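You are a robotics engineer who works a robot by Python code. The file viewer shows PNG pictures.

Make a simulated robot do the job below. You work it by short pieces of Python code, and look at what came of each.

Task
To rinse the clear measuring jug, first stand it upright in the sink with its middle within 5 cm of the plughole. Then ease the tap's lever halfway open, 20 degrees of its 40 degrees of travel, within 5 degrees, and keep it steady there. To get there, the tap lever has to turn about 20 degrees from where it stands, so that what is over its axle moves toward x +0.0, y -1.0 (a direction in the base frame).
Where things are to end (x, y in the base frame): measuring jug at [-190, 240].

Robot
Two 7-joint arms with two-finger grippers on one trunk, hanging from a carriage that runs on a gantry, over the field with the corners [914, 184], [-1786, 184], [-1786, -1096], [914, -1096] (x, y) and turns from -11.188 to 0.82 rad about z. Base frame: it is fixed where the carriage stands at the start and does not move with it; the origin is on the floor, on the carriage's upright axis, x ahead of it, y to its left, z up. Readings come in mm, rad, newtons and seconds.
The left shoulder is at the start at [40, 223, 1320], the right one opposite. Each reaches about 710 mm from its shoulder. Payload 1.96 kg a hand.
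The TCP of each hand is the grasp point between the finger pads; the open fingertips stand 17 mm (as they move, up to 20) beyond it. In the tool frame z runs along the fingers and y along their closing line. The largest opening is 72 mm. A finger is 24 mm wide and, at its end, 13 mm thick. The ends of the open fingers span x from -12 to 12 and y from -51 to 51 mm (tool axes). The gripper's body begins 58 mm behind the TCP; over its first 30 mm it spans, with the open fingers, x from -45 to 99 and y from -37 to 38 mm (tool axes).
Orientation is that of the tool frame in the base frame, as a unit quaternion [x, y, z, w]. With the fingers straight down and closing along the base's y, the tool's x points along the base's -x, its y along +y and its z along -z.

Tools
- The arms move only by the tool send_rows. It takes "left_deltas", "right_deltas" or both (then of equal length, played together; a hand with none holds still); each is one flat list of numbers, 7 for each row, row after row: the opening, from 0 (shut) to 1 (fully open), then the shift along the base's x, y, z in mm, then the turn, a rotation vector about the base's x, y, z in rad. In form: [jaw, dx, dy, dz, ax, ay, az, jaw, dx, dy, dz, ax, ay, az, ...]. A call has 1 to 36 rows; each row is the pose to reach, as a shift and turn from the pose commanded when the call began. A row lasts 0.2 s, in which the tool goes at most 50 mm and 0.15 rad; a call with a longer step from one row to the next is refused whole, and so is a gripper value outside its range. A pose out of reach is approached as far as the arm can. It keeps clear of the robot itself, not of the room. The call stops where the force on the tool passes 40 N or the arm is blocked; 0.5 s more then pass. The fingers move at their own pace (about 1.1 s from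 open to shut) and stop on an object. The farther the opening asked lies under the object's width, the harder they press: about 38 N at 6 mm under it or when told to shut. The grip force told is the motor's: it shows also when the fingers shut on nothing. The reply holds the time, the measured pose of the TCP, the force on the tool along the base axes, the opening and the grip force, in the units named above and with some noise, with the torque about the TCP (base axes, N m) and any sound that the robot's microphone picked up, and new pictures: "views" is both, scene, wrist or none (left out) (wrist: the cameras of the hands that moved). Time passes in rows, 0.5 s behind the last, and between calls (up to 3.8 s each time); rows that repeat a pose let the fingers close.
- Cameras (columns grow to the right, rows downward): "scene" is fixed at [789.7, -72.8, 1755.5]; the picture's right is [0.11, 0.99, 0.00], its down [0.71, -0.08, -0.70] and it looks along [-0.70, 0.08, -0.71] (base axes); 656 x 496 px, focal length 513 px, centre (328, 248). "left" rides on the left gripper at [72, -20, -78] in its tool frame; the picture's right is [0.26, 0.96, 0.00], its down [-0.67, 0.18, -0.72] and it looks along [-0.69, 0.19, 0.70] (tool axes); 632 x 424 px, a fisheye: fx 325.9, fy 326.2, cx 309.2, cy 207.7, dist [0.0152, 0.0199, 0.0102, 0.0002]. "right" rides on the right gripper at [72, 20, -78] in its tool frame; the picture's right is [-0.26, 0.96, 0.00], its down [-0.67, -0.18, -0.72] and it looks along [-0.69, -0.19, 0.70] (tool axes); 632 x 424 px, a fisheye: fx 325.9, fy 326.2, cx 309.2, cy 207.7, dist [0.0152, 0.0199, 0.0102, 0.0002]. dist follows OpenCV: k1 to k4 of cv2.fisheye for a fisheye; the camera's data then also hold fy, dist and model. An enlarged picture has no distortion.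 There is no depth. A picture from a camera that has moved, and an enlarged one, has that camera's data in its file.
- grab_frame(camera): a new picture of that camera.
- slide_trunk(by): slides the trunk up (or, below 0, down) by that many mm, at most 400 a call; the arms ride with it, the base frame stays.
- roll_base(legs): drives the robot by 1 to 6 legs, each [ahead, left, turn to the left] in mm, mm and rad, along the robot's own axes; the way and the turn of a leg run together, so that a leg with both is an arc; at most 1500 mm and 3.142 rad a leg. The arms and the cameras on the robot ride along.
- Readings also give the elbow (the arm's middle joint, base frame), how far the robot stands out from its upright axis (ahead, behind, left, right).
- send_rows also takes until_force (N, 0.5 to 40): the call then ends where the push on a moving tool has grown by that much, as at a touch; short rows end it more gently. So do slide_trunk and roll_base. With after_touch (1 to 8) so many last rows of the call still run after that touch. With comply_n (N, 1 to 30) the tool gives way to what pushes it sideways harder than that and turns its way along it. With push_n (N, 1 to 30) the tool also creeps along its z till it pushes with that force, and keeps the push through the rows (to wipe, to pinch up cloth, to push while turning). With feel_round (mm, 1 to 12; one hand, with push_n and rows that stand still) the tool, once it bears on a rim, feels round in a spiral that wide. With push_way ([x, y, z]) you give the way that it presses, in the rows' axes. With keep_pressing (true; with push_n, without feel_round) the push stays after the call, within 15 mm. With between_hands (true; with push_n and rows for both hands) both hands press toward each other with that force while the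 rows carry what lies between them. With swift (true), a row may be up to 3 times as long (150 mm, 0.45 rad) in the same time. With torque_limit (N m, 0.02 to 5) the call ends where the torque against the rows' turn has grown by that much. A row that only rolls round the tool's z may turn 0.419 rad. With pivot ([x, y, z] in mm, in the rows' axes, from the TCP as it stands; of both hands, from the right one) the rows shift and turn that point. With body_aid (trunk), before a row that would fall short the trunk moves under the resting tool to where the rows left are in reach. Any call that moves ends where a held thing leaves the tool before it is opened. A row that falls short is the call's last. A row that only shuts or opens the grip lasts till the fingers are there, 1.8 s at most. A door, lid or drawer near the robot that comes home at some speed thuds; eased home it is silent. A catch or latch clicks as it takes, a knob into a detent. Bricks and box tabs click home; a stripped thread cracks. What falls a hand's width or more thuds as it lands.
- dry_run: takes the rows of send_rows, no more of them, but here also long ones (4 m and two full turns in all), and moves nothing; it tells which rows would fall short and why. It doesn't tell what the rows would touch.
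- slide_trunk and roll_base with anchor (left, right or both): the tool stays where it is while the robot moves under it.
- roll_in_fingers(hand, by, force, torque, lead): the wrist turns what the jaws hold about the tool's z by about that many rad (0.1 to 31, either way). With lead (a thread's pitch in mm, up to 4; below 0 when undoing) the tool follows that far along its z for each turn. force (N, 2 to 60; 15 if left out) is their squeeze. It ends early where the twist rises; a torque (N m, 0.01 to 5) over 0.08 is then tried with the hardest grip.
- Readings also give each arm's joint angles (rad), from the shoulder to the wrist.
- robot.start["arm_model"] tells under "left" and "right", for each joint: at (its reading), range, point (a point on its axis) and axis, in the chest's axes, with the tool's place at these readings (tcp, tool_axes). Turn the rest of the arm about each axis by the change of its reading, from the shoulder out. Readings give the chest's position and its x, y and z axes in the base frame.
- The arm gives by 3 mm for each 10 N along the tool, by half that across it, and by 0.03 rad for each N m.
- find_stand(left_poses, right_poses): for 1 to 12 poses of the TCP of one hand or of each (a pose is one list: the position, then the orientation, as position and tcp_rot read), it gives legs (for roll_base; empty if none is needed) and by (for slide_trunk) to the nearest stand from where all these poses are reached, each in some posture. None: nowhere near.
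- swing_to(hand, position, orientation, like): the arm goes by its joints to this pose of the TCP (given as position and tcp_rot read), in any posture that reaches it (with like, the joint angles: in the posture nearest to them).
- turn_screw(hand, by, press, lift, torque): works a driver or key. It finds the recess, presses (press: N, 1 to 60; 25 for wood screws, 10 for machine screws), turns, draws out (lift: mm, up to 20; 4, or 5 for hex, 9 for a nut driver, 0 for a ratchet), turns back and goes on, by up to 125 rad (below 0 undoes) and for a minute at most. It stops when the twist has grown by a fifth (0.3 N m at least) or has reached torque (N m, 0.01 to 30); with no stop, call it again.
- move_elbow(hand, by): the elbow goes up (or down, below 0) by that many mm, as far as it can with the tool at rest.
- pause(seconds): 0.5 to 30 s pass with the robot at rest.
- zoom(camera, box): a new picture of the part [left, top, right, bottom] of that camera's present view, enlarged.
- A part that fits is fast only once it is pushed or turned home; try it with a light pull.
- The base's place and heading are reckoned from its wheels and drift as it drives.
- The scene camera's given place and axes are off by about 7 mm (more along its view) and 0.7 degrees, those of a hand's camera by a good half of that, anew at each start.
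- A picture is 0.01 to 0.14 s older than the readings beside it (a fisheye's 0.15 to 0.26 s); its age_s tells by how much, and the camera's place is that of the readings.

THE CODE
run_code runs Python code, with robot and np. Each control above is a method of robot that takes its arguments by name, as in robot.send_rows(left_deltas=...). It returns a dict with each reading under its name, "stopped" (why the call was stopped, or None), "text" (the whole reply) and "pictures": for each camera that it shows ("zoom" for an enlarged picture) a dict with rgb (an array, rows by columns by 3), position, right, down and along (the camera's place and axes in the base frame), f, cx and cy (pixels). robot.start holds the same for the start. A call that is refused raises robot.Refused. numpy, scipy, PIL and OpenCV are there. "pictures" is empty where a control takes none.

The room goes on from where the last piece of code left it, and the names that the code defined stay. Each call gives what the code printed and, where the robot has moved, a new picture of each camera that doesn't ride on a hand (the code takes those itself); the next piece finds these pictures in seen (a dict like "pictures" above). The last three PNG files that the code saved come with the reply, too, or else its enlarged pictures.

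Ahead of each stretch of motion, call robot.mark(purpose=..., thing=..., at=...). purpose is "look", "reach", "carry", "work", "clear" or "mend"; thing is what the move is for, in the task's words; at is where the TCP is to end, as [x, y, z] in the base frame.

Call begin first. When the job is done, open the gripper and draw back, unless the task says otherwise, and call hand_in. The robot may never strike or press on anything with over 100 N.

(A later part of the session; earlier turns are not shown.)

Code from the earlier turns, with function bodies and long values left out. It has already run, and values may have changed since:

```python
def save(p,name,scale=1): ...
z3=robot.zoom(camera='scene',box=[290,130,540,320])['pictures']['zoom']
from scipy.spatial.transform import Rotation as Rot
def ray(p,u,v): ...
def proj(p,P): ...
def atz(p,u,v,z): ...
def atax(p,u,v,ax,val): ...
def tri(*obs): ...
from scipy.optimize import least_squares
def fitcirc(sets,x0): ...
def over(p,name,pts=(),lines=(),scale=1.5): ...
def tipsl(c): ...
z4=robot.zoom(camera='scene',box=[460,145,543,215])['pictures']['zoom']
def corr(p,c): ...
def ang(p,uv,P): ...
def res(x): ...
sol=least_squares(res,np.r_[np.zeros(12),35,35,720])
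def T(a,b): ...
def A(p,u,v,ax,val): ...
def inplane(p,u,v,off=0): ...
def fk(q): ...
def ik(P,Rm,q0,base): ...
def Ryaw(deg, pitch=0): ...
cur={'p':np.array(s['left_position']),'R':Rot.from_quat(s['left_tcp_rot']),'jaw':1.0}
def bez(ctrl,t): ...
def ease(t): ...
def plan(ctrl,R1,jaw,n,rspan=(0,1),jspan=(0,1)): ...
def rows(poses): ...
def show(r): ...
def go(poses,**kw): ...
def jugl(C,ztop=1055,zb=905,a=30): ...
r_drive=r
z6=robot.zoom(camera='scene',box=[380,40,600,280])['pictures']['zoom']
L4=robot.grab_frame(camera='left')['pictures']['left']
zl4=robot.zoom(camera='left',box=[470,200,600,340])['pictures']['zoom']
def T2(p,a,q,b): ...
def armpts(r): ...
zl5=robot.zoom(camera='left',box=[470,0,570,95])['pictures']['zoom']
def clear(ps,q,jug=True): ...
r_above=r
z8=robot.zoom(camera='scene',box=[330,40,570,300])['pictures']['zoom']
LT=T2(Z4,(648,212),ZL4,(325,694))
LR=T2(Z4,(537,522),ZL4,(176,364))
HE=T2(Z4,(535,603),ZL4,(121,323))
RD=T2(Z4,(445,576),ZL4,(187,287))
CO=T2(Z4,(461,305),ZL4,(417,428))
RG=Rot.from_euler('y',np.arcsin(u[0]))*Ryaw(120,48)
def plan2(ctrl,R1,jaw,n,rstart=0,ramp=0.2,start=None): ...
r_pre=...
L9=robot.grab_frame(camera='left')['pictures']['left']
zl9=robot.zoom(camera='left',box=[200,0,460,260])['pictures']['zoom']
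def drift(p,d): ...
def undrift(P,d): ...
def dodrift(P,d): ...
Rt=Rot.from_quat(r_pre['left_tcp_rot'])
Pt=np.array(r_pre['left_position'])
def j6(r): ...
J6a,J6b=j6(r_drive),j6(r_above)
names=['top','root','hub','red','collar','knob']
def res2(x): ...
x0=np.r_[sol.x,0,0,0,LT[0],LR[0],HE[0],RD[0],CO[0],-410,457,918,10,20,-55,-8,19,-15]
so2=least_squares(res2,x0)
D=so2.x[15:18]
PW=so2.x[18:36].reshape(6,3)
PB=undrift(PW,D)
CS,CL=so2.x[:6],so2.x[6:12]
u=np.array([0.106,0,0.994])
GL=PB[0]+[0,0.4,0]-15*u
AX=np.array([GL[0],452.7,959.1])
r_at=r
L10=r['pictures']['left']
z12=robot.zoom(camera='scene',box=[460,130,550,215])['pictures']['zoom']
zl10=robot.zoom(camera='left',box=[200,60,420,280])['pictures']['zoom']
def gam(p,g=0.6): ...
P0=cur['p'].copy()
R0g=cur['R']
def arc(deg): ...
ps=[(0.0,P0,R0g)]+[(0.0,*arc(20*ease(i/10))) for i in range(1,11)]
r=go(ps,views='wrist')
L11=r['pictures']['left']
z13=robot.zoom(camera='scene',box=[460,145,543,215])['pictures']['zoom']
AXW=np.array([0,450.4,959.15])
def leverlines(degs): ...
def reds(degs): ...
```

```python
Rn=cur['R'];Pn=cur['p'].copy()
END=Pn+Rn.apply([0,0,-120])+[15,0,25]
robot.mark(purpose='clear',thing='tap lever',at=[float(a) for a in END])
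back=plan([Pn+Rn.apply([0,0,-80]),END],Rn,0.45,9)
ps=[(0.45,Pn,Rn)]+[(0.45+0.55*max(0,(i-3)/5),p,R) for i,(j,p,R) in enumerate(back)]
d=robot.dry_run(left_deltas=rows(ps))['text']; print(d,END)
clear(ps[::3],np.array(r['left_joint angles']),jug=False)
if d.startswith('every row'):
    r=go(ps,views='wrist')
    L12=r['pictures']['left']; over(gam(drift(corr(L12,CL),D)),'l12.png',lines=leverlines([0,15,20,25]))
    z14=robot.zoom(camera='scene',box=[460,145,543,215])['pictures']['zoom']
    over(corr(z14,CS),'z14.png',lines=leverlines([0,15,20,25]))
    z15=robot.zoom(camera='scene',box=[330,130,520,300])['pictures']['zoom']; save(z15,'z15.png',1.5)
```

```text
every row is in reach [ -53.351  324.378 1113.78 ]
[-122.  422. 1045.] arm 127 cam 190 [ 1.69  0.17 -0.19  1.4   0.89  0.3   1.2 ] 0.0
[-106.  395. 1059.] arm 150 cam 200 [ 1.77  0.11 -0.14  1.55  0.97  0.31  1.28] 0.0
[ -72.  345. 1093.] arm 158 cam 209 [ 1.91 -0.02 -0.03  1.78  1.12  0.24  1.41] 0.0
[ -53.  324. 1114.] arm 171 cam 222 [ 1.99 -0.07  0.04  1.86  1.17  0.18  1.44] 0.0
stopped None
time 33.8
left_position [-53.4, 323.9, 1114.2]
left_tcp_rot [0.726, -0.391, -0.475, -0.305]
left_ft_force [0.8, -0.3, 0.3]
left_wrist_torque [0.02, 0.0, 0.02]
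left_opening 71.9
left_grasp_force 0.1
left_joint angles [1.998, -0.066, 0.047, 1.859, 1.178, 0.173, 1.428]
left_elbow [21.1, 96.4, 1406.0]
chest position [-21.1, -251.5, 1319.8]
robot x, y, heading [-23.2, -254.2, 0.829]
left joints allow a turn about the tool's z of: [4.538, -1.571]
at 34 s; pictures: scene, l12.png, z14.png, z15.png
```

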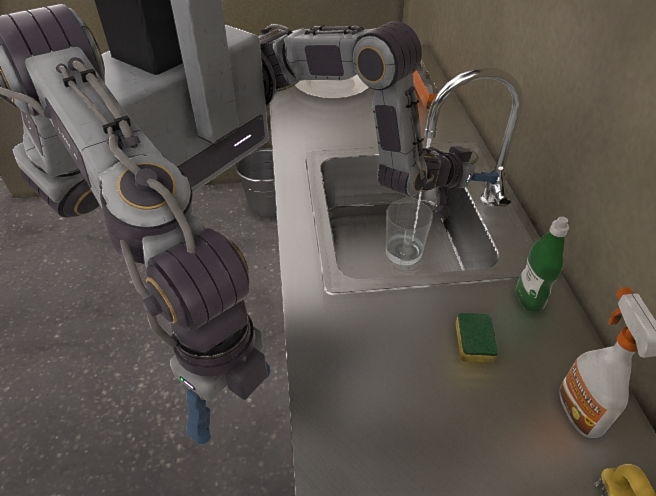

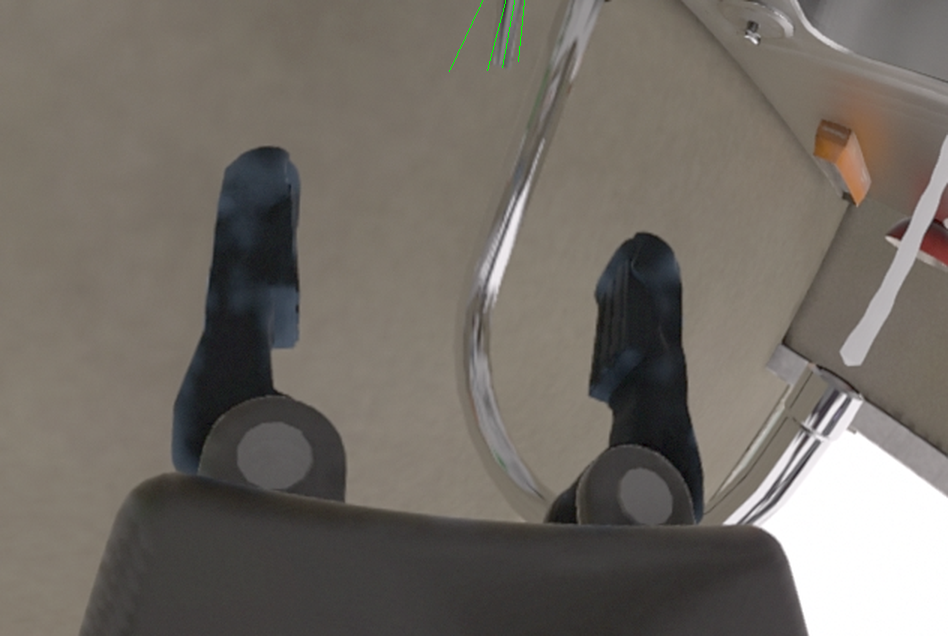

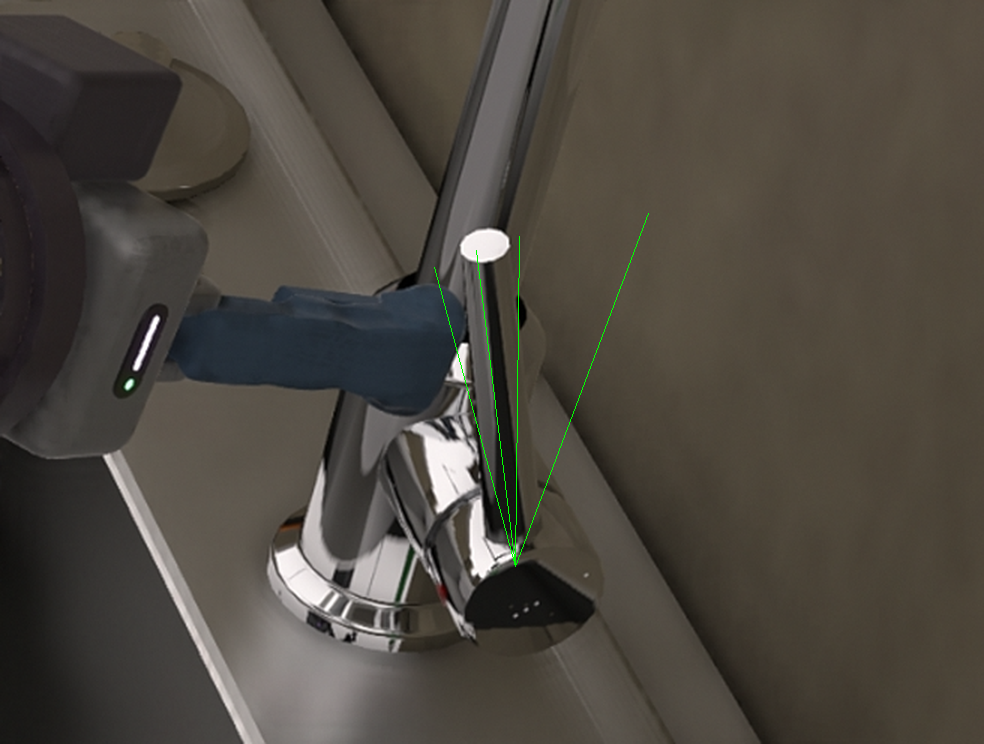

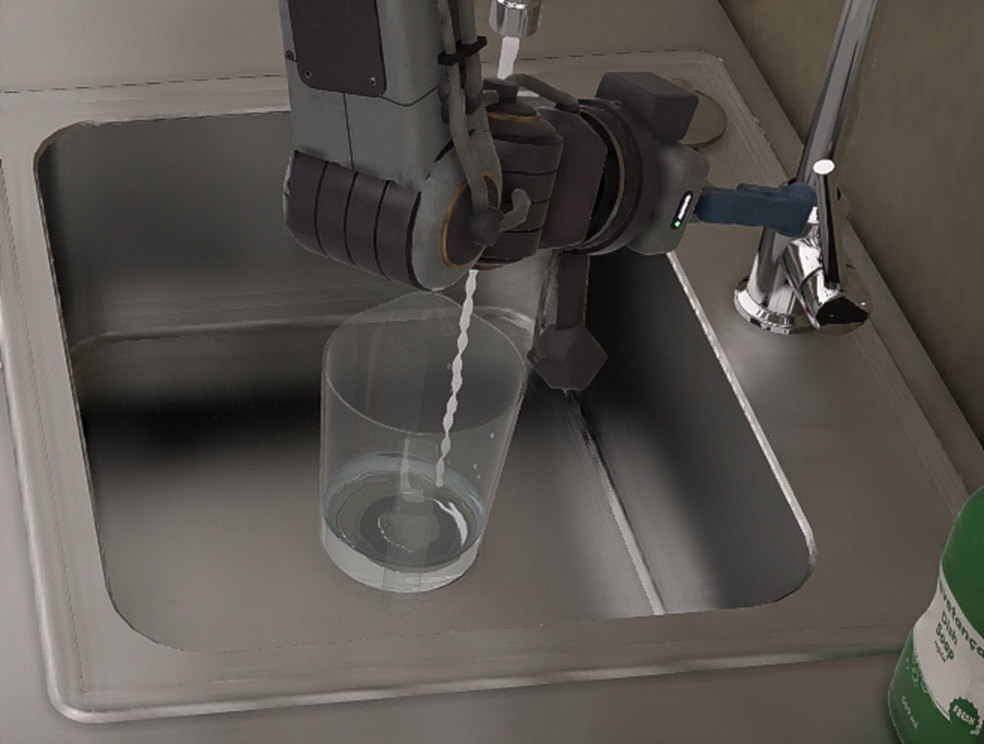

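```python
def lever_angle(z):
    g=np.asarray(z['rgb']).astype(float).mean(2); m=(g>215); m[:135]=0;m[190:]=0;m[:,:280]=0;m[:,380:]=0
    v,u_=np.nonzero(m); c=np.array([u_.mean()+.5,v.mean()+.5]); ds=np.arange(0,40,.1)
    e=[np.linalg.norm(proj(corr(z,CS),l[1])[0]-c) for l in leverlines(ds)]; return ds[np.argmin(e)],c
print(lever_angle(z14))
r=robot.pause(seconds=3)
z16=robot.zoom(camera='scene',box=[460,145,543,215])['pictures']['zoom']; print(lever_angle(z16))
print('jug base',A(corr(z15,CS),400,530,2,736),'plughole',A(corr(z3,CS),455,482,2,735))
S1=robot.grab_frame(camera='scene')['pictures']['scene']; save(S1,'s1.png',1.5)
```

```text
(np.float64(19.0), array([323.178, 163.68 ]))
(np.float64(19.0), array([323.178, 163.68 ]))
jug base [-197.717  241.75   736.   ] plughole [-190.425  244.706  735.   ]
at 37 s; pictures: scene, s1.png
```

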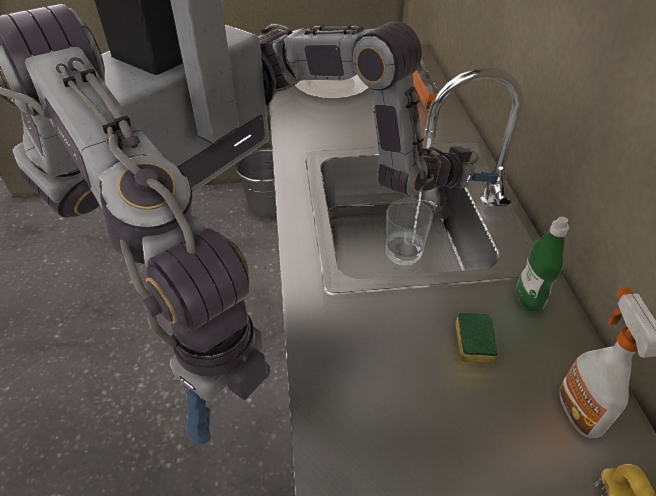

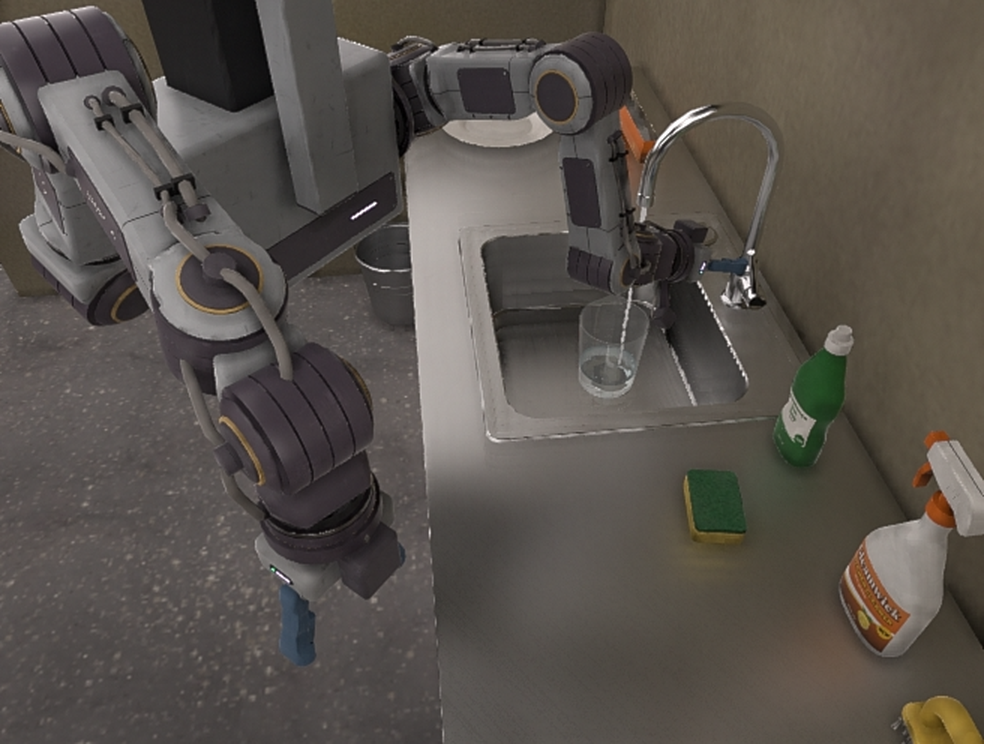

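Request:
hand_in()

```text
Handed in.
```

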